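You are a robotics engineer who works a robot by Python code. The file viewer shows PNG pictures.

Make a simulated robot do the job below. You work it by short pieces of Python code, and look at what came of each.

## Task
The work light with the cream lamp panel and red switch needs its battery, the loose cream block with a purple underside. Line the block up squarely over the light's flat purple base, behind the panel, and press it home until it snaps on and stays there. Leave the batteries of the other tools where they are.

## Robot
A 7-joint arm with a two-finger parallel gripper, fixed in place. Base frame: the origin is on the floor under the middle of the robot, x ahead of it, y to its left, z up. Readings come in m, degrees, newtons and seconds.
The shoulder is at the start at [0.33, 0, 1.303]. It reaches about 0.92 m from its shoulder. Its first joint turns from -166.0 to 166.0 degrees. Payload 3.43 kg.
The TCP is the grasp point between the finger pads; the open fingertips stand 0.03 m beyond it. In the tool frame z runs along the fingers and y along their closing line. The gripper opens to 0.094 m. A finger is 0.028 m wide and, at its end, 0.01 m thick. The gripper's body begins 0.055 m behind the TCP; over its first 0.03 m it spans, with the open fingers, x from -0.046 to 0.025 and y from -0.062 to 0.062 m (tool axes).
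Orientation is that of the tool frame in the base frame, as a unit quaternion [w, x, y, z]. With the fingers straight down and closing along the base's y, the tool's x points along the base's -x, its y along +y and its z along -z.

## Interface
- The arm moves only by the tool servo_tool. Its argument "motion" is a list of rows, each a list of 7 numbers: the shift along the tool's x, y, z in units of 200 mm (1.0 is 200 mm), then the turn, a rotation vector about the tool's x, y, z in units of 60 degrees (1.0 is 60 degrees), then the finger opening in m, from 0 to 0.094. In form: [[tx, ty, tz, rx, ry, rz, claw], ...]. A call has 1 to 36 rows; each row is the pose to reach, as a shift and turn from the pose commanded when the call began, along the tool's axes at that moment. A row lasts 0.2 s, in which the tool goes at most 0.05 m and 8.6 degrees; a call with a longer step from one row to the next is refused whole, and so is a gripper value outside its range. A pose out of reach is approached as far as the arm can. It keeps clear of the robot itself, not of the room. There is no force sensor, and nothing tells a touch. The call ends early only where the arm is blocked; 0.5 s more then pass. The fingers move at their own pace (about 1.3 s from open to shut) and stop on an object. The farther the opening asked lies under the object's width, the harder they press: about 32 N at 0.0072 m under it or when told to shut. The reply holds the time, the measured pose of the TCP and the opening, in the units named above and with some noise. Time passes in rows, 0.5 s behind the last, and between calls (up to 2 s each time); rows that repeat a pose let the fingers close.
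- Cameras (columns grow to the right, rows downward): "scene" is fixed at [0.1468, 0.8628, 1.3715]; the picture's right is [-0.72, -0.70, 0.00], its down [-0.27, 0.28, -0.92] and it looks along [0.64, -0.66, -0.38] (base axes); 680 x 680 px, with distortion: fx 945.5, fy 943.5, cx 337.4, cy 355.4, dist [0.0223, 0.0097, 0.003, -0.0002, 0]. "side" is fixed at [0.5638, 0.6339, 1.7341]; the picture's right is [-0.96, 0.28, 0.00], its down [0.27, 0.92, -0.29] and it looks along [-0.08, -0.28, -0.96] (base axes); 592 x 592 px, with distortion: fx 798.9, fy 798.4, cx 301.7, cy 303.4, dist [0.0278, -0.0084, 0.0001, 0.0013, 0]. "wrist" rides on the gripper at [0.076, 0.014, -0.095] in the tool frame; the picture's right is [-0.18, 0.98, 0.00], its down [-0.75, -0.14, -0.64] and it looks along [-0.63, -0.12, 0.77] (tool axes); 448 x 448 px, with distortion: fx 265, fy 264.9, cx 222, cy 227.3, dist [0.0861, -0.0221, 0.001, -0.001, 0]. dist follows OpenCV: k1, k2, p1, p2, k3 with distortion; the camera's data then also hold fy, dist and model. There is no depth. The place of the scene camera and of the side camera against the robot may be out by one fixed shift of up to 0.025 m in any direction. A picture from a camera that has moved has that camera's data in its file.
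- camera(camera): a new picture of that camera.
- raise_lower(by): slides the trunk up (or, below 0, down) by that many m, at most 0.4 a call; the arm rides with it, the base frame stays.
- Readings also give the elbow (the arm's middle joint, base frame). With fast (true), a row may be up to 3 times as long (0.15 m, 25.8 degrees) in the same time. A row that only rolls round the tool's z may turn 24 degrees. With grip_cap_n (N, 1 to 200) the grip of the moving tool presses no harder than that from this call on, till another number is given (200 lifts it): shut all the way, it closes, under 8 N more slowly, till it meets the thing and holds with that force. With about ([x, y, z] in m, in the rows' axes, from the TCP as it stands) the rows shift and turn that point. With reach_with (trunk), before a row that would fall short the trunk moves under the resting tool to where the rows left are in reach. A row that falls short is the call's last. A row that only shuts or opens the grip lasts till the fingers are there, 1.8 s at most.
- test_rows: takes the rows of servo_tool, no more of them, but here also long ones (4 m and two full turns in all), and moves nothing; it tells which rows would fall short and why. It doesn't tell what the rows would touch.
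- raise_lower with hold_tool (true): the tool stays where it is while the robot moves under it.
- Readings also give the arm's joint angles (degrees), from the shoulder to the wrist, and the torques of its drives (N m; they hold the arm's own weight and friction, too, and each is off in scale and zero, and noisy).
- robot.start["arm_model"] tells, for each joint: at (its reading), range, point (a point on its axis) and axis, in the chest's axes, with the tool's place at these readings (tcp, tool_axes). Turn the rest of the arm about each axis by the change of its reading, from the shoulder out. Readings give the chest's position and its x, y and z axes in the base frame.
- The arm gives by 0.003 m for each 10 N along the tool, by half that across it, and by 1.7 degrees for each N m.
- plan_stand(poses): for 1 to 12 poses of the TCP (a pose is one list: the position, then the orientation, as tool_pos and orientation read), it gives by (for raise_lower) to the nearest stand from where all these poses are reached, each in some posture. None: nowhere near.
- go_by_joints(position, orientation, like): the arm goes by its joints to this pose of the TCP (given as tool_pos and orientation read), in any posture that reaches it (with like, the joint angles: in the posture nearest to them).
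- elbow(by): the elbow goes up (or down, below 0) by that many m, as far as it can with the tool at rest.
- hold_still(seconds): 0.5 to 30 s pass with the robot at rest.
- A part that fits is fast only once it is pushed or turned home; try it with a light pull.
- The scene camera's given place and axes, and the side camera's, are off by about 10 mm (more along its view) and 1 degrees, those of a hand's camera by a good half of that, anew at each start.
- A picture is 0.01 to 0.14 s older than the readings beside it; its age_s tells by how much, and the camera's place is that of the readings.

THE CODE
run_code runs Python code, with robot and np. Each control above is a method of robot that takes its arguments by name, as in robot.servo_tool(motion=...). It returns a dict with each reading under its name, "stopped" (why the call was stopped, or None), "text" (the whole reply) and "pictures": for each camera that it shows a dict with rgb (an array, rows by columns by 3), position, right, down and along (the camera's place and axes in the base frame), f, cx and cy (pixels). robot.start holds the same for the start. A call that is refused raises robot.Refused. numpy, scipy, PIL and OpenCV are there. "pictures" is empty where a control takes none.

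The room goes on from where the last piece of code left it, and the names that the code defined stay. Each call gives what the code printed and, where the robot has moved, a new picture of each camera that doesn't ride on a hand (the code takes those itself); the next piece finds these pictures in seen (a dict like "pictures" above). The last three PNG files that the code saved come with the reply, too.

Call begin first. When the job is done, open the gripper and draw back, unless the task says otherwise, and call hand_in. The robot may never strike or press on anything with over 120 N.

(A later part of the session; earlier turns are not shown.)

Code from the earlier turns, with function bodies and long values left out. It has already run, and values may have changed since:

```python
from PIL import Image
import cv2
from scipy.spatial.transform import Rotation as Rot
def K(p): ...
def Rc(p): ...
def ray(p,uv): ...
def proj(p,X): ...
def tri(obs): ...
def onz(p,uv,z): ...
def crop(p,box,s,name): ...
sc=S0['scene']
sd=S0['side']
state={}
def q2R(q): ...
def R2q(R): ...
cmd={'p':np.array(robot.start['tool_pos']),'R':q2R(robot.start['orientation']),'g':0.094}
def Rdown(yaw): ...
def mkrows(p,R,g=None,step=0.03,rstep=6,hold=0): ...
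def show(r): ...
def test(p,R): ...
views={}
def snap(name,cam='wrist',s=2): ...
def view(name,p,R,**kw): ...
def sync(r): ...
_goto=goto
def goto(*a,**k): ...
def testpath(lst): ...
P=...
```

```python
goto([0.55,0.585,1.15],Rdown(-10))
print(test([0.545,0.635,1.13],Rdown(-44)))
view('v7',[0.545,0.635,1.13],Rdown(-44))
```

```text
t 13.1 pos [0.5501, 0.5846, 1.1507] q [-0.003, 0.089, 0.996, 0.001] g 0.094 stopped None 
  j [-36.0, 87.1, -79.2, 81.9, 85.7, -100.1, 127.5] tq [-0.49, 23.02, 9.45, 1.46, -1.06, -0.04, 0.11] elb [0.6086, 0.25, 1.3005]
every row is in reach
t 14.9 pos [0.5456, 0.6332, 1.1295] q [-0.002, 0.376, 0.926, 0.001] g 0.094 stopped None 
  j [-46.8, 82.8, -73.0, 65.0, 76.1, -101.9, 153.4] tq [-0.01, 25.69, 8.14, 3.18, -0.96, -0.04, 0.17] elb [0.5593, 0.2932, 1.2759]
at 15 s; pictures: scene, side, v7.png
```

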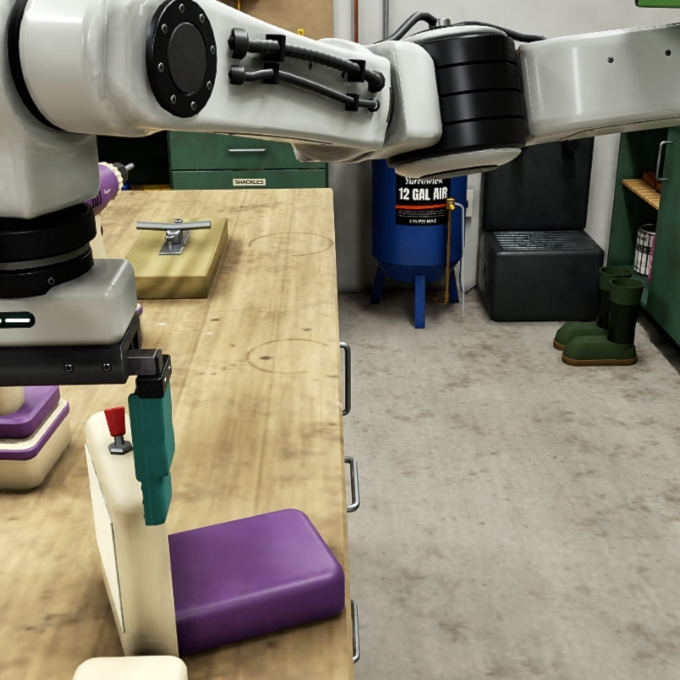

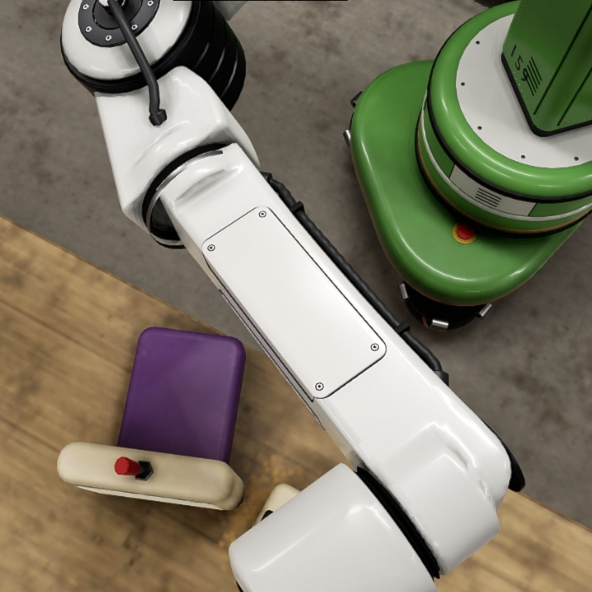

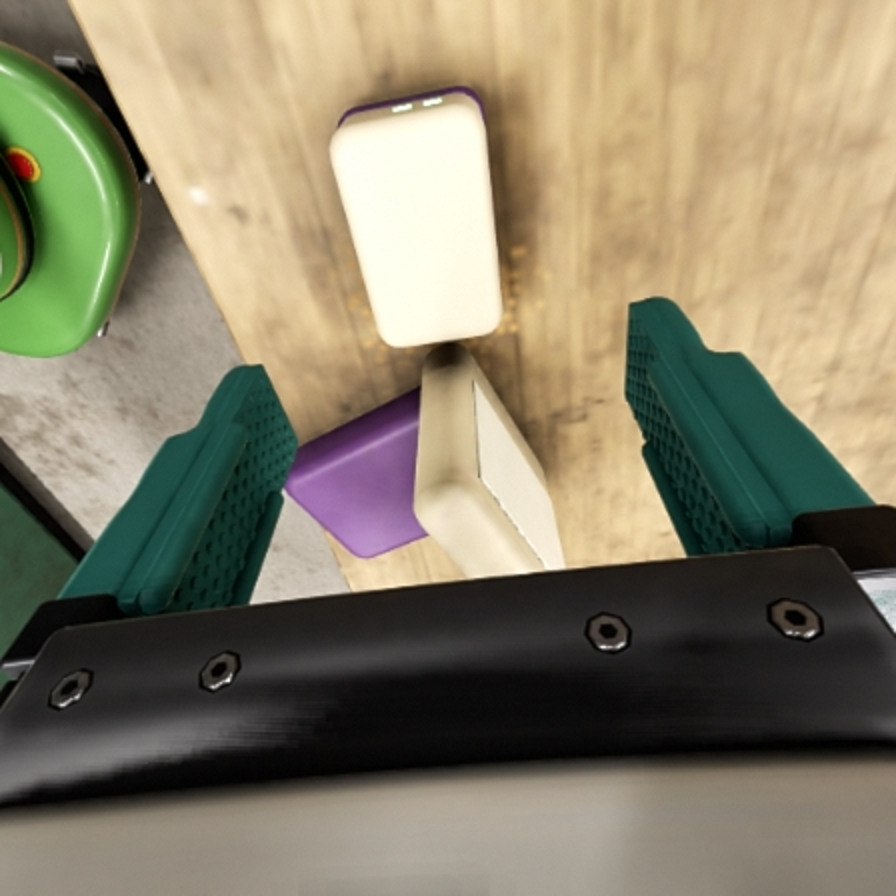

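```python
views['sc']=sc; views['sd']=sd
X0,X1,Y0,Y1,RES=0.33,0.98,0.2,0.9,0.001
def rect(p,z,box=(X0,X1,Y0,Y1),res=RES,wrist=True):
    xs=np.arange(box[0],box[1],res); ys=np.arange(box[3],box[2],-res)
    XX,YY=np.meshgrid(xs,ys); P=np.stack([XX,YY,np.full_like(XX,z)],-1).reshape(-1,3)
    c=(P-p['position'])@Rc(p); x=c[:,0]/c[:,2]; y=c[:,1]/c[:,2]; r2=x*x+y*y
    k1,k2,p1,p2,k3=p['dist']; f=1+k1*r2+k2*r2**2+k3*r2**3
    u=p['f']*(x*f+2*p1*x*y+p2*(r2+2*x*x))+p['cx']; v=p['fy']*(y*f+p1*(r2+2*y*y)+2*p2*x*y)+p['cy']
    bad=(c[:,2]<0.02)|(r2>1.6); u[bad]=-10; v[bad]=-10
    mu=u.reshape(XX.shape).astype(np.float32); mv=v.reshape(XX.shape).astype(np.float32)
    return cv2.remap(p['rgb'],mu,mv,cv2.INTER_CUBIC),mu,mv
names=['v0','v1','v2','v3','v4','v5','v6','v7','sd','sc']
ims=[rect(views[n],0.9)[0] for n in names]
ims=[cv2.resize(i,None,fx=0.55,fy=0.55,interpolation=cv2.INTER_AREA) for i in ims]
Image.fromarray(np.vstack([np.hstack(ims[:5]),np.hstack(ims[5:])])).save('r.png')
for n in names[:8]:
    p=views[n]; print(n,p['tR'].T@(p['position']-p['tp']),Rot.from_matrix(p['tR'].T@Rc(p)).as_rotvec(degrees=True),p['age_s'])
```

```text
v0 [ 0.0775  0.0151 -0.0948] [-29.0315 -34.9946  95.9232] 0.044
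v1 [ 0.0762  0.0152 -0.0929] [-29.0029 -34.7406  96.0656] 0.023
v2 [ 0.0762  0.0133 -0.0941] [-29.1149 -34.9586  96.0538] 0.04
v3 [ 0.0774  0.0137 -0.0942] [-28.9633 -34.9526  95.8951] 0.037
v4 [ 0.0774  0.0141 -0.0954] [-29.0898 -35.0515  96.0582] 0.026
v5 [ 0.0779  0.0155 -0.0936] [-28.9886 -34.8576  96.159 ] 0.035
v6 [ 0.076   0.0136 -0.0943] [-28.9938 -34.8449  96.1191] 0.028
v7 [ 0.0758  0.015  -0.0939] [-29.0971 -34.9686  96.0276] 0.05
at 15 s; pictures: r.png
```

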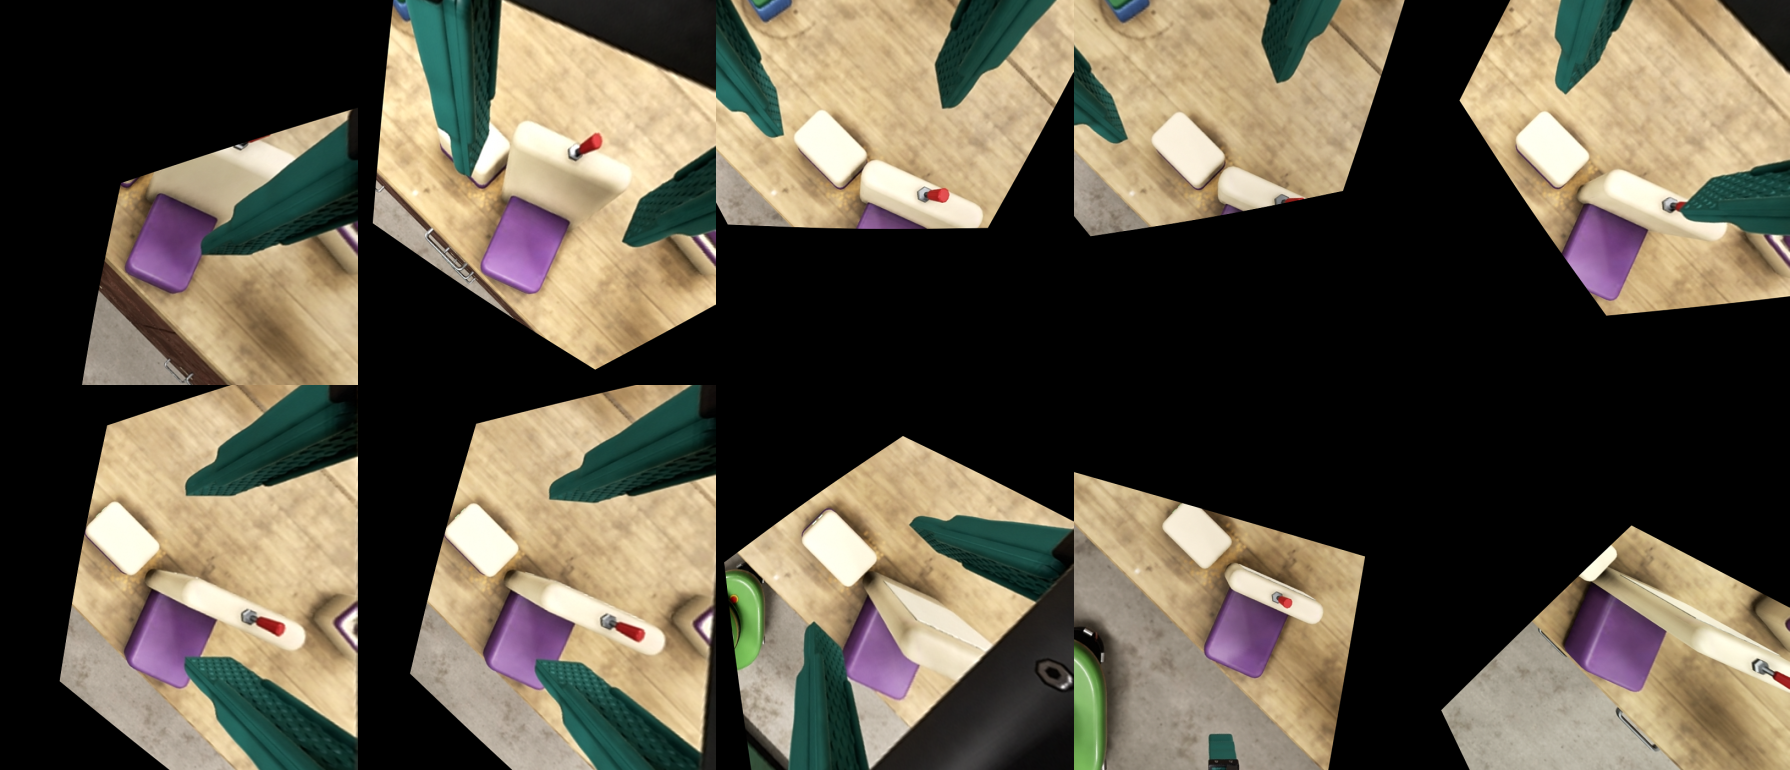

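```python
from scipy.optimize import least_squares
from scipy import ndimage as ndi
def woodmask(im):
    h=cv2.cvtColor(cv2.GaussianBlur(im,(0,0),1.0),cv2.COLOR_RGB2HSV)
    return (h[...,0]>=12)&(h[...,0]<=27)&(h[...,1]>62)&(h[...,2]>70)
def lightmask(p,mu,mv):
    # mask out convex hulls of light and block (generous)
    m=np.zeros(p['rgb'].shape[:2],np.uint8)
    def box(c,ang,l,w,z0,z1):
        a=np.radians(ang);e1=np.array([np.cos(a),np.sin(a)]);e2=np.array([-e1[1],e1[0]])
        return np.array([list(np.array(c)+i*l/2*e1+j*w/2*e2)+[z] for i in(-1,1) for j in(-1,1) for z in(z0,z1)])
    for B in [box((0.675,0.535),67,0.05,0.17,0.9,1.06),box((0.553,0.625),136,0.125,0.09,0.9,0.955)]:
        c=(B-p['position'])@Rc(p); uv=np.stack([p['f']*c[:,0]/c[:,2]+p['cx'],p['f']*c[:,1]/c[:,2]+p['cy']],1)
        cv2.fillConvexPoly(m,cv2.convexHull(uv.astype(np.int32)),1)
    return cv2.remap(m,mu,mv,cv2.INTER_NEAREST)>0
def prep(p,z):
    im,mu,mv=rect(p,z)
    m=woodmask(im)&~lightmask(p,mu,mv)
    m=ndi.binary_closing(m,iterations=2)
    g=np.log(cv2.cvtColor(im,cv2.COLOR_RGB2GRAY).astype(np.float32)+5)
    mf=m.astype(np.float32)
    g=cv2.GaussianBlur(g,(0,0),1.2)-cv2.GaussianBlur(g*mf,(0,0),7)/(cv2.GaussianBlur(mf,(0,0),7)+1e-4)
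    g[~m]=0
    return g,m,mu,mv
def matchall(V,z,sr=16,h=18,thr=0.7):
    D={n:prep(V[n],z) for n in V}; M=[]; ns=list(V)
    for i,a in enumerate(ns):
        ga,ma,ua,va=D[a]; ea=ndi.minimum_filter(ma,2*h+3)
        for b in ns[i+1:]:
            gb,mb,ub,vb=D[b]; eb=ndi.minimum_filter(mb,2*h+3)
            for y in range(h+sr,ga.shape[0]-h-sr-1,20):
                for x in range(h+sr,ga.shape[1]-h-sr-1,20):
                    if not(ea[y,x] and mb[y,x]): continue
                    c=cv2.matchTemplate(gb[y-h-sr:y+h+sr+1,x-h-sr:x+h+sr+1],ga[y-h:y+h+1,x-h:x+h+1],cv2.TM_CCOEFF_NORMED)
                    k=np.unravel_index(c.argmax(),c.shape)
                    if c[k]<thr or min(k)==0 or max(k)==2*sr: continue
                    dy=0.5*(c[k[0]-1,k[1]]-c[k[0]+1,k[1]])/(c[k[0]-1,k[1]]-2*c[k]+c[k[0]+1,k[1]])
                    dx=0.5*(c[k[0],k[1]-1]-c[k[0],k[1]+1])/(c[k[0],k[1]-1]-2*c[k]+c[k[0],k[1]+1])
                    yy=y+k[0]-sr+dy; xx=x+k[1]-sr+dx
                    if not eb[int(round(yy)),int(round(xx))]: continue
                    uvb=[float(ndi.map_coordinates(q,[[yy],[xx]],order=1)[0]) for q in(ub,vb)]
                    M.append((a,(float(ua[y,x]),float(va[y,x])),b,tuple(uvb)))
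    return M
def corr(n,x):
    p=dict(views[n]); d=x[6:12] if n.startswith('sc') else x[12:18] if n.startswith('sd') else x[0:6]
    R=Rc(p); p['position']=p['position']+R@d[:3]; R=R@Rot.from_rotvec(d[3:]).as_matrix()
    p['right'],p['down'],p['along']=R.T; return p
def solve(M,x0):
    ns=sorted({m[0] for m in M}|{m[2] for m in M})
    def nrm(n,uv):
        p=views[n]; return np.append(cv2.undistortPoints(np.array([[uv]],float),K(p),np.array(p['dist'],float))[0,0],1)
    A=np.array([nrm(m[0],m[1]) for m in M]);B=np.array([nrm(m[2],m[3]) for m in M])
    ia=np.array([ns.index(m[0]) for m in M]);ib=np.array([ns.index(m[2]) for m in M])
    sig=np.array([.005]*3+[.01]*3+([.02]*3+[.017]*3)*2)
    def res(x,raw=False):
        C=[corr(n,x) for n in ns];O=np.array([c['position'] for c in C]);R=np.array([Rc(c) for c in C])
        def hit(i,N):
            d=np.einsum('nij,nj->ni',R[i],N);o=O[i];return (o+d*((x[18]-o[:,2])/d[:,2])[:,None])[:,:2]
        e=hit(ia,A)-hit(ib,B)
        if raw: return e
        return np.concatenate([e.ravel()/0.001,x[:18]/sig])
    s=least_squares(res,x0,loss='soft_l1',x_scale=0.01); e=res(s.x,True)
    print(len(M),'median err mm',np.median(np.linalg.norm(e,axis=1))*1000)
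    cov=np.linalg.inv(s.jac.T@s.jac); print('sd',np.sqrt(np.diag(cov)))
    for n in ns:
        k=(ia==ns.index(n))|(ib==ns.index(n)); print(n,k.sum(),round(np.median(np.linalg.norm(e[k],axis=1))*1000,2),end='; ')
    print()
    return s.x
xc=np.zeros(19);xc[18]=0.9
for it in range(2):
    M=matchall({n:corr(n,xc) for n in names},xc[18],sr=20 if it==0 else 8)
    xc=solve(M,xc); print(xc)
```

```text
1852 median err mm 1.3330987188101946
sd [0.0002 0.0036 0.0044 0.0003 0.0005 0.0003 0.0021 0.0054 0.0026 0.0014
 0.0021 0.0014 0.0044 0.0052 0.0056 0.0061 0.005  0.0013 0.0057]
sc 88 0.62; sd 191 0.83; v0 238 1.45; v1 503 1.8; v2 520 1.07; v3 468 0.83; v4 562 1.36; v5 449 2.47; v6 463 1.41; v7 222 1.14; 
[ 0.0009  0.0211 -0.0282 -0.004  -0.0084  0.0004  0.0232 -0.032  -0.0034
 -0.0023  0.0002  0.0138  0.0147 -0.0274 -0.0186 -0.0053 -0.0079  0.0148
  0.9339]
2300 median err mm 1.2818417669111397
sd [0.0002 0.0033 0.0039 0.0003 0.0004 0.0003 0.0019 0.0051 0.0031 0.0018
 0.002  0.0014 0.0038 0.0044 0.005  0.0051 0.0044 0.0012 0.0052]
sc 133 0.92; sd 233 0.96; v0 283 1.46; v1 679 1.46; v2 620 1.09; v3 555 0.82; v4 683 1.34; v5 575 2.35; v6 576 1.26; v7 263 1.12; 
[ 0.0012  0.0244 -0.0326 -0.0049 -0.009   0.0005  0.0261 -0.0327 -0.0028
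  0.002  -0.0029  0.0138  0.0167 -0.028  -0.0235 -0.0043 -0.0101  0.0159
  0.9395]
at 15 s; pictures: none, as the robot has not moved
```

```python
pv={}
def corr(n,x,pvd=None):
    p=dict(views[n]); d=x[6:12] if n.startswith('sc') else x[12:18] if n.startswith('sd') else x[0:6]
    e=(pv if pvd is None else pvd).get(n,np.zeros(6)); d=d+e
    R=Rc(p); p['position']=p['position']+R@d[:3]; R=R@Rot.from_rotvec(d[3:]).as_matrix()
    p['right'],p['down'],p['along']=R.T; return p
def nrm(n,uv):
    p=views[n]; return np.append(cv2.undistortPoints(np.array([[uv]],float),K(p),np.array(p['dist'],float))[0,0],1)
def solve(M,x0):
    global pv
    ns=sorted({m[0] for m in M}|{m[2] for m in M}); wn=[n for n in ns if n[0]!='s']
    A=np.array([nrm(m[0],m[1]) for m in M]);B=np.array([nrm(m[2],m[3]) for m in M])
    ia=np.array([ns.index(m[0]) for m in M]);ib=np.array([ns.index(m[2]) for m in M])
    sig=np.array([.004]*3+[.008]*3+([.015]*3+[.017]*3)*2); sv=np.tile([.0007]*3+[.002]*3,len(wn))
    W=np.ones(len(M))
    def res(x,raw=False):
        pvd={n:x[19+6*i:25+6*i] for i,n in enumerate(wn)}
        C=[corr(n,x,pvd) for n in ns];O=np.array([c['position'] for c in C]);R=np.array([Rc(c) for c in C])
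        def hit(i,N):
            d=np.einsum('nij,nj->ni',R[i],N);o=O[i];return (o+d*((x[18]-o[:,2])/d[:,2])[:,None])[:,:2]
        e=hit(ia,A)-hit(ib,B); e=e*0.38/(np.mean([O[ns.index(n)][2] for n in wn])-x[18])
        if raw: return e
        return np.concatenate([(e*W[:,None]).ravel()/0.0015,x[:18]/sig,x[19:]/sv])
    x=np.concatenate([x0[:19],np.zeros(6*len(wn))])
    for it in range(4):
        s=least_squares(res,x,x_scale=0.01);x=s.x; e=np.linalg.norm(res(x,True),axis=1); W=1/np.sqrt(1+(e/0.001)**2)
    print(len(M),'median err mm',np.median(e)*1000)
    cov=np.linalg.inv(s.jac.T@s.jac); print('sd',np.sqrt(np.diag(cov))[:19])
    pv={n:x[19+6*i:25+6*i] for i,n in enumerate(wn)}
    for n in wn: print(n,pv[n])
    return x[:19]
x0=np.zeros(19);x0[18]=0.9
xc=solve(M,x0);print(xc)
p=corr('v7',xc,{}); v=views['v7']
# nominal tool pose from picture data
Rtc=Rot.from_rotvec(np.mean([Rot.from_matrix(views[n]['tR'].T@Rc(views[n])).as_rotvec() for n in names[:8]],0)).as_matrix()
ttc=np.mean([views[n]['tR'].T@(views[n]['position']-views[n]['tp']) for n in names[:8]],0); print(ttc)
def toolcam(x):
    p=dict(views['v7']); p['position']=ttc+Rtc@x[:3]; R=Rtc@Rot.from_rotvec(x[3:6]).as_matrix(); p['right'],p['down'],p['along']=R.T; return p
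tips=[[sx*0.014,sy*0.047,0.03] for sy in(1,-1) for sx in(1,-1)]
print(proj(toolcam(xc),tips)*2+0.5); print(proj(toolcam(x0),tips)*2+0.5)
```

```text
2300 median err mm 0.2898422196439979
sd [0.0005 0.0025 0.0029 0.0009 0.002  0.0024 0.0032 0.0042 0.0038 0.0023
 0.0039 0.0021 0.0048 0.0054 0.0041 0.0064 0.0056 0.0031 0.004 ]
v0 [ 0.0001 -0.0002  0.0002  0.0009 -0.0005  0.001 ]
v1 [-0.0001  0.0004 -0.0005 -0.0017 -0.0011 -0.0012]
v2 [ 0.0004 -0.0001 -0.0007 -0.0006  0.0006 -0.0012]
v3 [ 0.0001  0.      0.0001 -0.0008  0.0002  0.0016]
v4 [ 0.0003 -0.      0.001   0.0012  0.0004 -0.0005]
v5 [-0.0007  0.0008  0.0009 -0.0009 -0.0004 -0.0001]
v6 [-0.     -0.0001 -0.0004  0.0003  0.0005  0.0007]
v7 [-0.0001 -0.0007 -0.0007  0.0016  0.0001 -0.0005]
[ 0.     -0.0005 -0.0009 -0.0011 -0.0049 -0.0016  0.0199 -0.0008  0.0101
 -0.0044  0.0029  0.0109  0.0034 -0.0131  0.0116  0.0002  0.0047  0.0089
  0.8977]
[ 0.0768  0.0144 -0.0941]
[[624.7397 305.3798]
 [621.239  399.2235]
 [263.8233 366.8782]
 [301.8388 446.8369]]
[[622.9374 302.9866]
 [619.4359 397.594 ]
 [259.65   365.2567]
 [298.2769 446.0394]]
at 15 s; pictures: none, as the robot has not moved
```

```python
def rays(p,uv):
    n=cv2.undistortPoints(np.array(uv,float)[:,None],K(p),np.array(p['dist'],float))[:,0]
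    d=np.c_[n,np.ones(len(n))]@Rc(p).T; return d/np.linalg.norm(d,axis=1)[:,None]
def sdf(P,b):
    cx,cy,yaw,L,W,z0,z1,r=b[:8]
    c,s=np.cos(yaw),np.sin(yaw); dx=P[...,0]-cx; dy=P[...,1]-cy
    q=np.stack([np.abs(c*dx+s*dy)-L/2+r,np.abs(-s*dx+c*dy)-W/2+r,np.abs(P[...,2]-(z0+z1)/2)-(z1-z0)/2+r],-1)
    return np.linalg.norm(np.maximum(q,0),axis=-1)+np.minimum(q.max(-1),0)-r
def raymin(O,D,b):
    t0=((np.array([b[0],b[1],(b[5]+b[6])/2])-O)*D).sum(1); lo=t0-0.15;hi=t0+0.15
    for i in range(32):
        a=lo+(hi-lo)*0.382;c=lo+(hi-lo)*0.618
        k=sdf(O+D*a[:,None],b)<sdf(O+D*c[:,None],b); hi=np.where(k,c,hi);lo=np.where(k,lo,a)
    return sdf(O+D*((lo+hi)/2)[:,None],b)
def up(p,s=4): return cv2.resize(p['rgb'],None,fx=s,fy=s,interpolation=cv2.INTER_CUBIC).astype(np.float32)
def contour(mask,seed,s=4):
    lab,n=ndi.label(mask); 
    y,x=int(seed[1]*s),int(seed[0]*s)
    if not(0<=y<lab.shape[0] and 0<=x<lab.shape[1]) or lab[y,x]==0: return None
    m=ndi.binary_fill_holes(lab==lab[y,x]).astype(np.uint8)
    c=max(cv2.findContours(m,cv2.RETR_EXTERNAL,cv2.CHAIN_APPROX_NONE)[0],key=len)[:,0].astype(float)
    t=np.roll(c,-6,0)-np.roll(c,6,0); t/=np.linalg.norm(t,axis=1)[:,None]+1e-9; nn=np.c_[-t[:,1],t[:,0]]
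    if np.mean(((c-c.mean(0))*nn).sum(1))<0: nn=-nn
    return c[::4],nn[::4]
def edgepts(p,feat,thr,seed,keep,s=4):
    I=up(p); F=cv2.GaussianBlur(feat(I),(0,0),1.5); r=contour(F>thr,seed)
    if r is None: return np.zeros((0,2))
    c,nn=r; out=[]
    ts=np.arange(-10,10.1,0.5)
    for ci,ni in zip(c,nn):
        if min(ci)<14 or max(ci)>I.shape[0]-14: continue
        q=ci+ni*12; col=I[int(q[1]),int(q[0])]
        if not keep(col): continue
        pr=ndi.map_coordinates(F,[ci[1]+ni[1]*ts,ci[0]+ni[0]*ts],order=1); g=-np.gradient(pr); g=np.maximum(g-0.5*g.max(),0)
        if g.sum()<=0: continue
        out.append((ci+ni*(g@ts)/g.sum()+0.5)/s-0.5)
    return np.array(out).reshape(-1,2)
purp=lambda I:(I[...,2]-I[...,1])
def iswood(c): return c[0]>c[1]>c[2] and (c[0]-c[2])/c[0]>0.27
base=np.array([0.635,0.455,np.radians(67),0.135,0.105,0.898,0.933,0.008])
E={}
for n in ['v0','v1','v2','v4','v5','v6','v7','sd','sc']:
    p=corr(n,xc); seed=None
    for s_ in [(0.62,0.45,0.933),(0.61,0.5,0.933),(0.62,0.51,0.933)]:
        e=edgepts(p,purp,8,proj(p,[s_])[0],iswood)
        if len(e): break
    if len(e)==0: continue
    d=rays(p,e); O=np.tile(p['position'],(len(e),1))
    # drop points on the panel side
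    H=O+d*((0.925-O[:,2])/d[:,2])[:,None]; al=(H[:,:2]-base[:2])@[np.cos(base[2]),np.sin(base[2])]
    k=al<0.045; E[n]=(O[k],d[k],e[k])
def fitbox(E,b0,free,fs=0.0005):
    O=np.vstack([v[0] for v in E.values()]);D=np.vstack([v[1] for v in E.values()])
    def mk(x):
        b=b0.copy();b[free]=x;return b
    s=least_squares(lambda x:raymin(O,D,mk(x)),b0[free],loss='cauchy',f_scale=fs,x_scale=0.01,diff_step=None)
    b=mk(s.x)
    for n,v in E.items():
        e=raymin(v[0],v[1],b); print(n,len(e),'%.2f %.2f;'%(np.median(e)*1e3,np.median(abs(e))*1e3),end=' ')
    print('\n',b,np.degrees(b[2])); return b
b=fitbox(E,base,[0,1,2,4,6,7],0.003); base=fitbox(E,b,[0,1,2,4,5,6,7])
def overlay(p,bs,name=None,s=3,box=None):
    im=cv2.resize(p['rgb'],None,fx=s,fy=s,interpolation=cv2.INTER_CUBIC).copy()
    for b in bs:
        cx,cy,yaw,L,W,z0,z1,r=b[:8]; pts=[]
        dirs=np.array([[np.cos(a)*np.cos(e),np.sin(a)*np.cos(e),np.sin(e)] for a in np.arange(0,6.28,0.2) for e in np.linspace(-1.57,1.57,11)])
        P=np.sign(dirs+1e-9)*[L/2-r,W/2-r,(z1-z0)/2-r]+dirs*r
        P=P@Rot.from_euler('z',yaw).as_matrix().T+[cx,cy,(z0+z1)/2]
        uv=((proj(p,P)+0.5)*s-0.5).astype(np.float32); h=cv2.convexHull(uv)
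        cv2.polylines(im,[np.round(h*16).astype(np.int32)],True,(0,255,0),1,cv2.LINE_AA,4)
    if box: im=im[box[1]*s:box[3]*s,box[0]*s:box[2]*s]
    if name: Image.fromarray(im).save(name)
    return im
Image.fromarray(np.vstack([np.hstack([overlay(corr(n,xc),[base],s=2,box=(0,0,448,300)) for n in ns]) for ns in(['v0','v1'],['v4','v5'])])).save('o.png')
```

```text
v0 239 0.31 0.38; v1 285 0.58 0.68; v2 40 1.10 1.10; v4 214 -0.05 0.20; v5 189 -0.21 0.23; v6 177 -0.26 0.27; v7 115 -0.52 0.52; sd 310 0.30 0.32; sc 372 -1.04 1.04; 
 [ 0.6283  0.445   1.1472  0.135   0.1071  0.898   0.934  -0.0036] 65.73033184538392
v0 239 -0.02 0.19; v1 285 0.05 0.17; v2 40 0.39 0.39; v4 214 -0.10 0.17; v5 189 -0.07 0.10; v6 177 -0.05 0.06; v7 115 -0.04 0.12; sd 310 -0.04 0.13; sc 372 -0.06 0.43; 
 [ 0.6279  0.4445  1.1462  0.135   0.1083  0.9011  0.9331 -0.0036] 65.67146719337508
at 15 s; pictures: o.png
```

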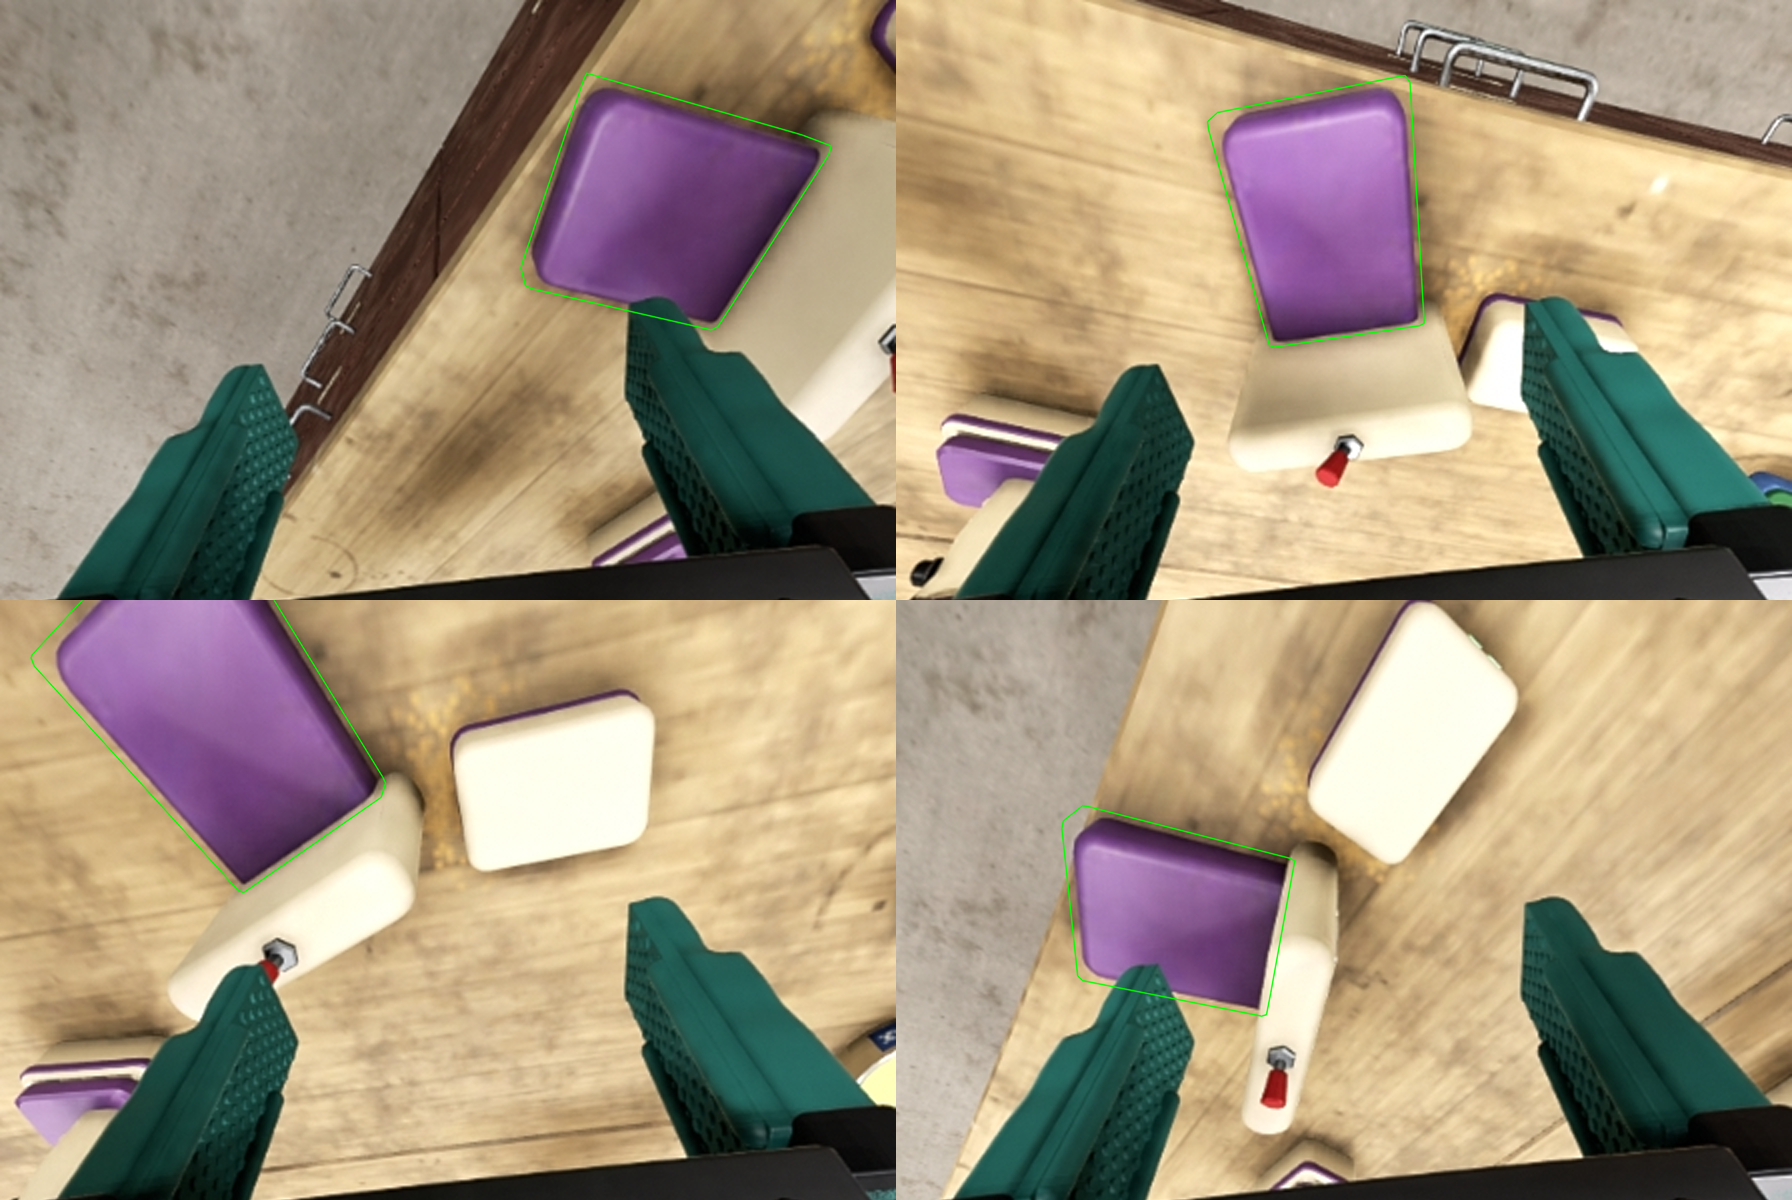

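```python
def sdf(P,b):
    cx,cy,yaw,L,W,z0,z1,r,rv=b[:9]; r=abs(r); rv=max(abs(rv),r)
    c,s=np.cos(yaw),np.sin(yaw); dx=P[...,0]-cx; dy=P[...,1]-cy
    q=np.stack([np.abs(c*dx+s*dy)-L/2+rv,np.abs(-s*dx+c*dy)-W/2+rv],-1)
    d2=np.linalg.norm(np.maximum(q,0),axis=-1)+np.minimum(q.max(-1),0)-rv
    q=np.stack([d2+r,np.abs(P[...,2]-(z0+z1)/2)-(z1-z0)/2+r],-1)
    return np.linalg.norm(np.maximum(q,0),axis=-1)+np.minimum(q.max(-1),0)-r
def boxpts(b):
    cx,cy,yaw,L,W,z0,z1,r,rv=b[:9]; r=abs(r); rv=max(abs(rv),r); P=[]
    for a in np.arange(0.01,6.28,0.1):
        h=np.array([np.cos(a),np.sin(a)])
        for e in np.linspace(-1.57,1.57,12):
            P.append(list(np.sign(h)*[L/2-rv,W/2-rv]+h*(rv-r+r*np.cos(e)))+[np.sign(e)*((z1-z0)/2-r)+r*np.sin(e)])
    return np.array(P)@Rot.from_euler('z',yaw).as_matrix().T+[cx,cy,(z0+z1)/2]
def overlay(p,bs,name=None,s=3,box=None):
    im=cv2.resize(p['rgb'],None,fx=s,fy=s,interpolation=cv2.INTER_CUBIC).copy()
    for b in bs:
        uv=((proj(p,boxpts(b))+0.5)*s-0.5).astype(np.float32); h=cv2.convexHull(uv)
        cv2.polylines(im,[np.round(h*16).astype(np.int32)],True,(0,255,0),1,cv2.LINE_AA,4)
    if box: im=im[box[1]*s:box[3]*s,box[0]*s:box[2]*s]
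    if name: Image.fromarray(im).save(name)
    return im
Eb=E
base=np.array([0.628,0.4445,1.146,0.135,0.108,0.898,0.935,0.006,0.012])
base=fitbox(Eb,base,[0,1,2,4,6,7,8])
e1=np.array([np.cos(base[2]),np.sin(base[2])]); e2=np.array([-e1[1],e1[0]])
# panel junction
for n in ['v0','v1','v4']:
    p=corr(n,xc); e=edgepts(p,purp,8,proj(p,[(0.62,0.47,0.933)])[0],lambda c:c[0]>c[2])
    d=rays(p,e);O=p['position']; H=O+d*((base[6]-O[2])/d[:,2])[:,None]; al=(H[:,:2]-base[:2])@e1; ac=(H[:,:2]-base[:2])@e2
    k=(al>0.04)&(abs(ac)<0.035); print(n,k.sum(),np.polyfit(ac[k],al[k],1))
# block
cream=lambda I:I[...,2]
Ek={}
for n in ['v2','v3','v4','v5','v6','v7','sd']:
    p=corr(n,xc); seed=proj(p,[(0.55,0.62,0.95)])[0]; c=p['rgb'][int(seed[1]),int(seed[0])]
    e=edgepts(p,cream,c[2]*0.8,seed,lambda c:iswood(c) and c[1]>c[2]*1.15)
    d=rays(p,e); O=np.tile(p['position'],(len(e),1)); Ek[n]=(O,d,e)
blk=np.array([0.55,0.62,np.radians(136),0.11,0.075,0.90,0.945,0.006,0.012])
blk=fitbox(Ek,blk,[0,1,2,3,4,6],0.002);blk=fitbox(Ek,blk,[0,1,2,3,4,6,7,8])
Image.fromarray(np.vstack([np.hstack([overlay(corr(n,xc),[base,blk],s=2,box=(0,0,448,300)) for n in ns]) for ns in(['v3','v1'],['v4','v7'])])).save('o.png')
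```

```text
v0 239 0.02 0.25; v1 285 -0.02 0.12; v2 40 0.08 0.09; v4 214 -0.01 0.21; v5 189 0.10 0.18; v6 177 0.11 0.18; v7 115 0.09 0.28; sd 310 -0.11 0.16; sc 372 -0.23 0.33; 
 [0.6278 0.4439 1.1455 0.135  0.1092 0.898  0.9361 0.0058 0.015 ] 65.63494130289708
v0 55 [0.0036 0.0688]
v1 47 [0.0013 0.0683]
v4 42 [0.002  0.0678]
v2 152 -0.19 0.19; v3 189 -0.08 0.13; v4 215 0.01 0.12; v5 185 0.01 0.16; v6 183 -0.04 0.17; v7 307 0.09 0.26; sd 277 0.15 0.22; 
 [0.5445 0.616  2.3507 0.1091 0.0715 0.9    0.9492 0.006  0.012 ] 134.68553960243017
v2 152 -0.19 0.19; v3 189 -0.11 0.13; v4 215 -0.02 0.11; v5 185 0.03 0.08; v6 183 -0.02 0.09; v7 307 0.06 0.14; sd 277 0.01 0.14; 
 [0.5445 0.616  2.3505 0.1099 0.0721 0.9    0.9541 0.0131 0.013 ] 134.67143091671824
at 15 s; pictures: o.png
```

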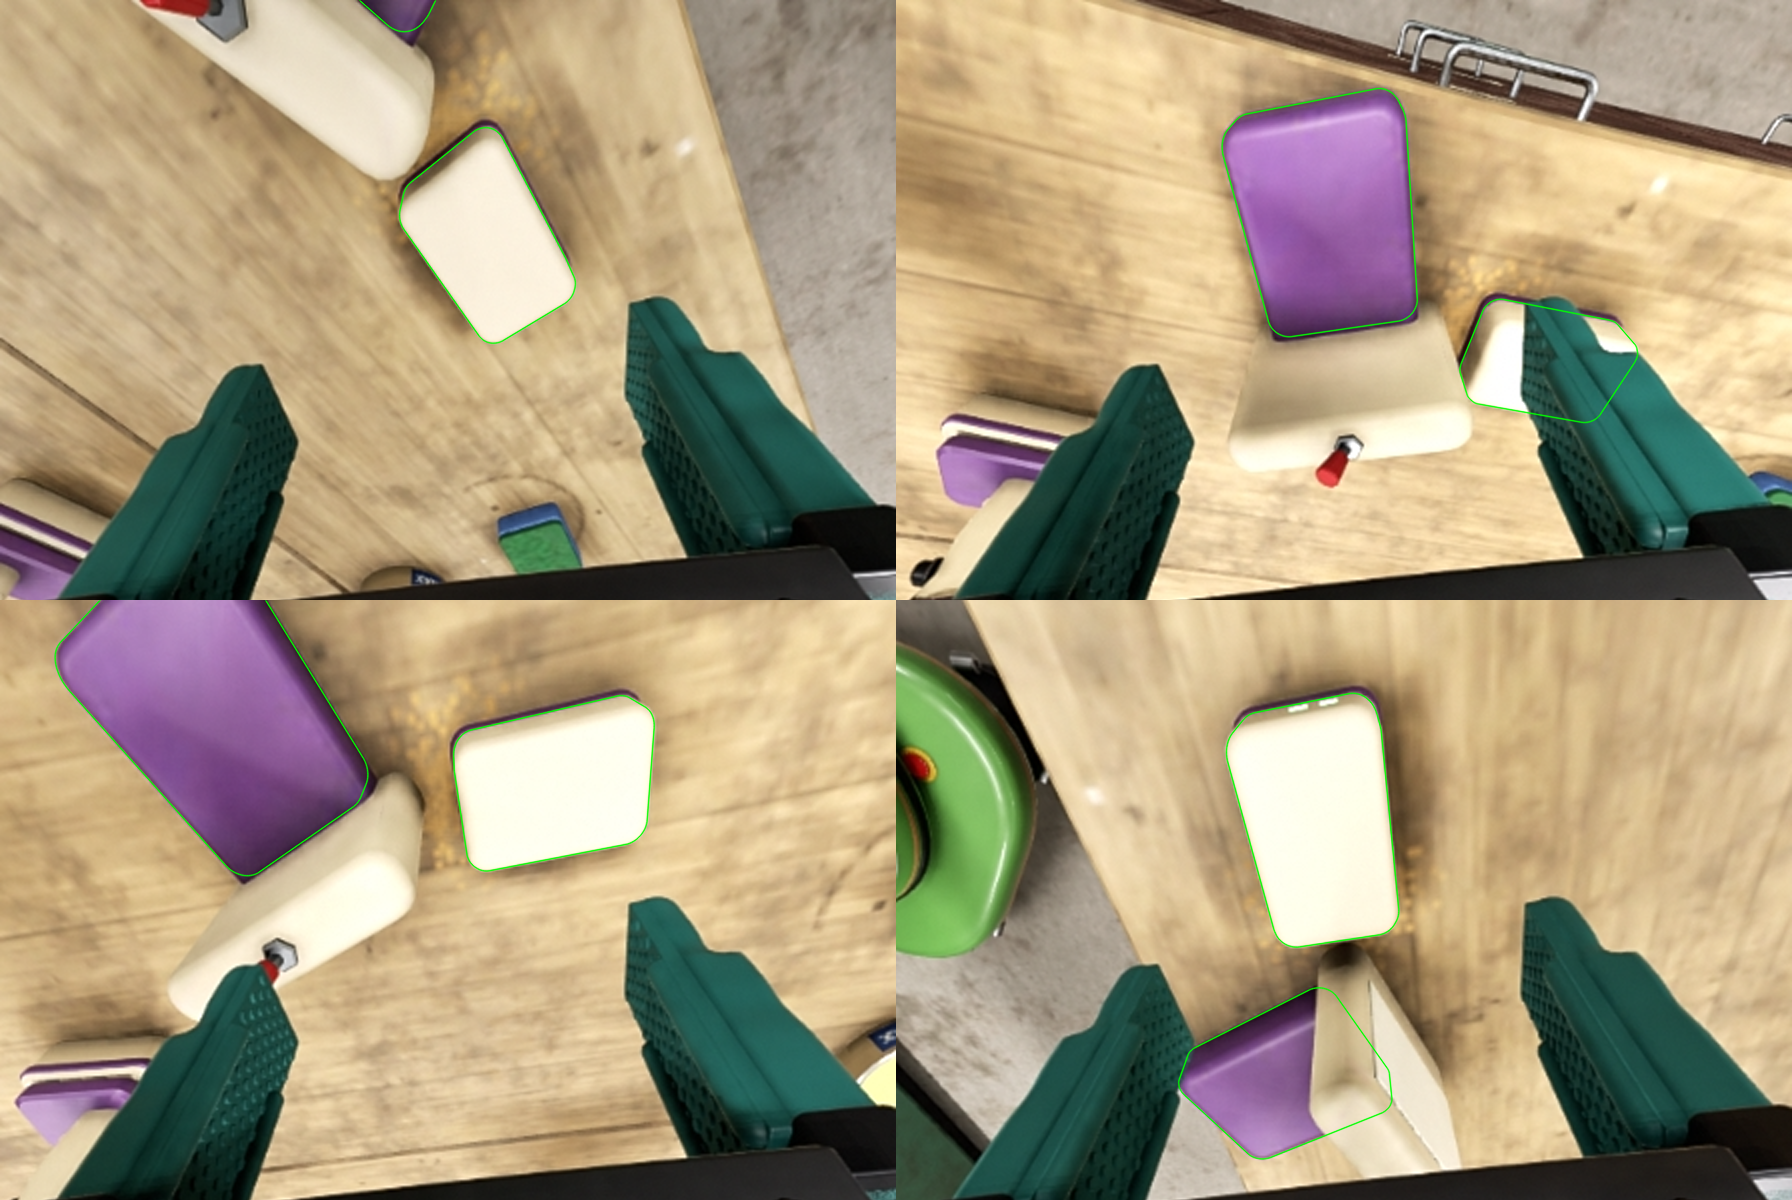

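```python
print(test([0.5445,0.616,0.94],Rdown(-45.3)))
goto([0.5445,0.616,1.11],Rdown(-45.3))
pp=view('v8',[0.5445,0.616,1.02],Rdown(-45.3),step=0.02)
overlay(corr('v8',xc),[blk],'v8.png',s=2);
```

```text
every row is in reach
t 15.6 pos [0.5438, 0.6141, 1.1096] q [-0.001, 0.386, 0.923, 0.003] g 0.094 stopped None 
  j [-42.9, 79.6, -73.3, 72.8, 74.7, -102.3, 157.9] tq [-0.29, 23.84, 8.88, 2.88, -0.98, -0.06, 0.15] elb [0.5744, 0.2746, 1.2557]
t 17.2 pos [0.5439, 0.6148, 1.0196] q [-0.001, 0.386, 0.923, 0.002] g 0.094 stopped None 
  j [-43.6, 72.2, -77.2, 69.4, 68.8, -94.9, 155.4] tq [0.75, 23.67, 8.21, 3.91, -1.12, -0.06, 0.05] elb [0.5634, 0.2702, 1.208]
at 17 s; pictures: scene, side, v8.png
```

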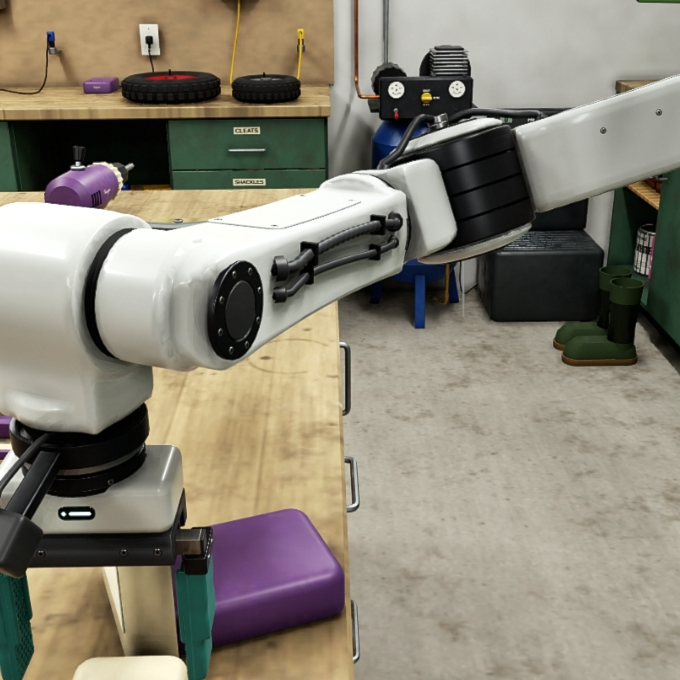

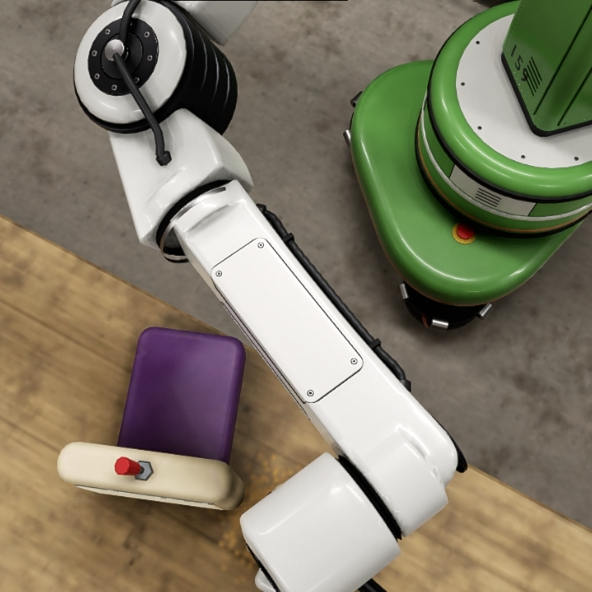

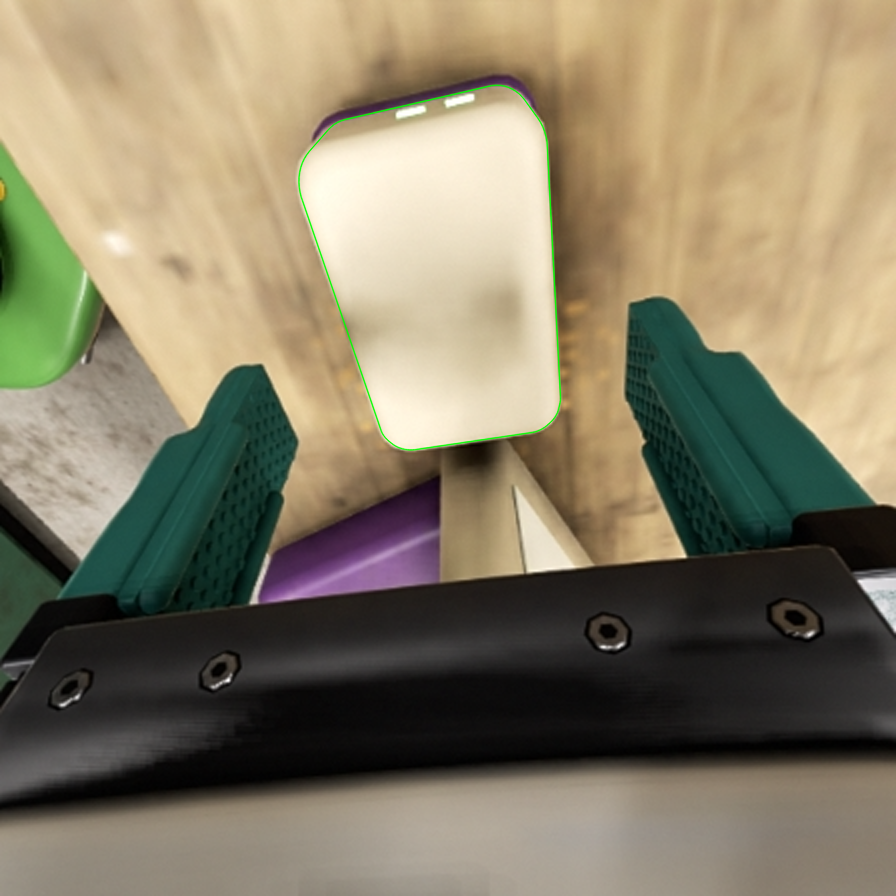

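```python
pp=view('v9',[0.545,0.6168,0.943],Rdown(-45.3),step=0.012)
overlay(corr('v9',xc),[blk],'v9.png',s=2);
```

```text
t 19.1 pos [0.5431, 0.617, 0.9421] q [-0.001, 0.386, 0.923, 0.002] g 0.094 stopped None 
  j [-45.9, 67.2, -80.1, 62.2, 65.4, -87.5, 152.0] tq [0.11, 24.26, 7.48, 4.2, -1.14, 0.06, 0.17] elb [0.5431, 0.2737, 1.1761]
at 19 s; pictures: scene, side, v9.png
```

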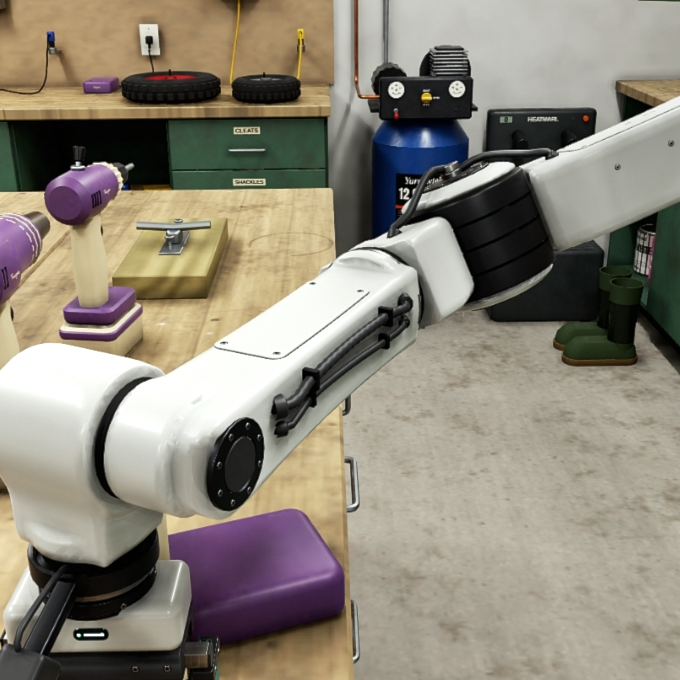

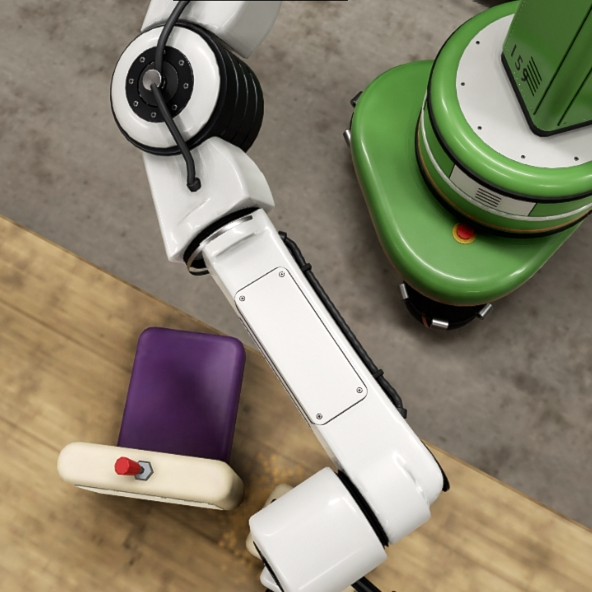

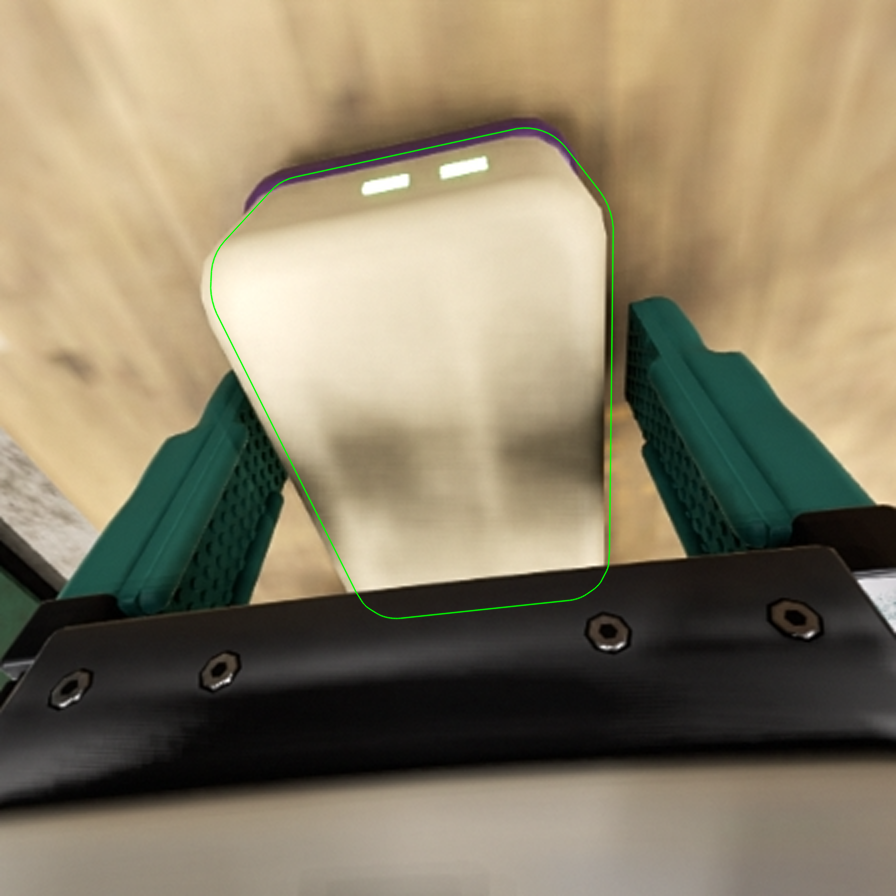

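```python
r=goto(cmd['p'],g=0.06,hold=3)
pp=view('g0',cmd['p'],cmd['R'])
pp=view('g1',cmd['p']+[0,0,0.04],cmd['R'],step=0.01)
```

```text
t 20.7 pos [0.5443, 0.6162, 0.9432] q [-0.001, 0.387, 0.922, 0.001] g 0.0765 stopped None 
  j [-45.9, 67.3, -80.1, 62.2, 65.5, -87.5, 152.0] tq [0.48, 23.85, 7.52, 4.54, -1.15, 0.33, 0.13] elb [0.5431, 0.2737, 1.1761]
t 21.4 pos [0.5444, 0.6162, 0.9432] q [-0.001, 0.387, 0.922, 0.001] g 0.0765 stopped None 
  j [-45.9, 67.3, -80.1, 62.2, 65.5, -87.5, 152.0] tq [-0.08, 23.61, 7.57, 4.07, -1.08, 0.17, 0.15] elb [0.5431, 0.2737, 1.1761]
t 23.3 pos [0.5436, 0.6163, 0.9833] q [-0.001, 0.387, 0.922, 0.001] g 0.0765 stopped None 
  j [-44.3, 70.2, -79.2, 66.7, 67.6, -91.5, 154.2] tq [-0.47, 26.65, 9.29, 4.16, -1.29, 0.01, 0.09] elb [0.5542, 0.2707, 1.1896]
at 23 s; pictures: scene, side, g0.png, g1.png
```

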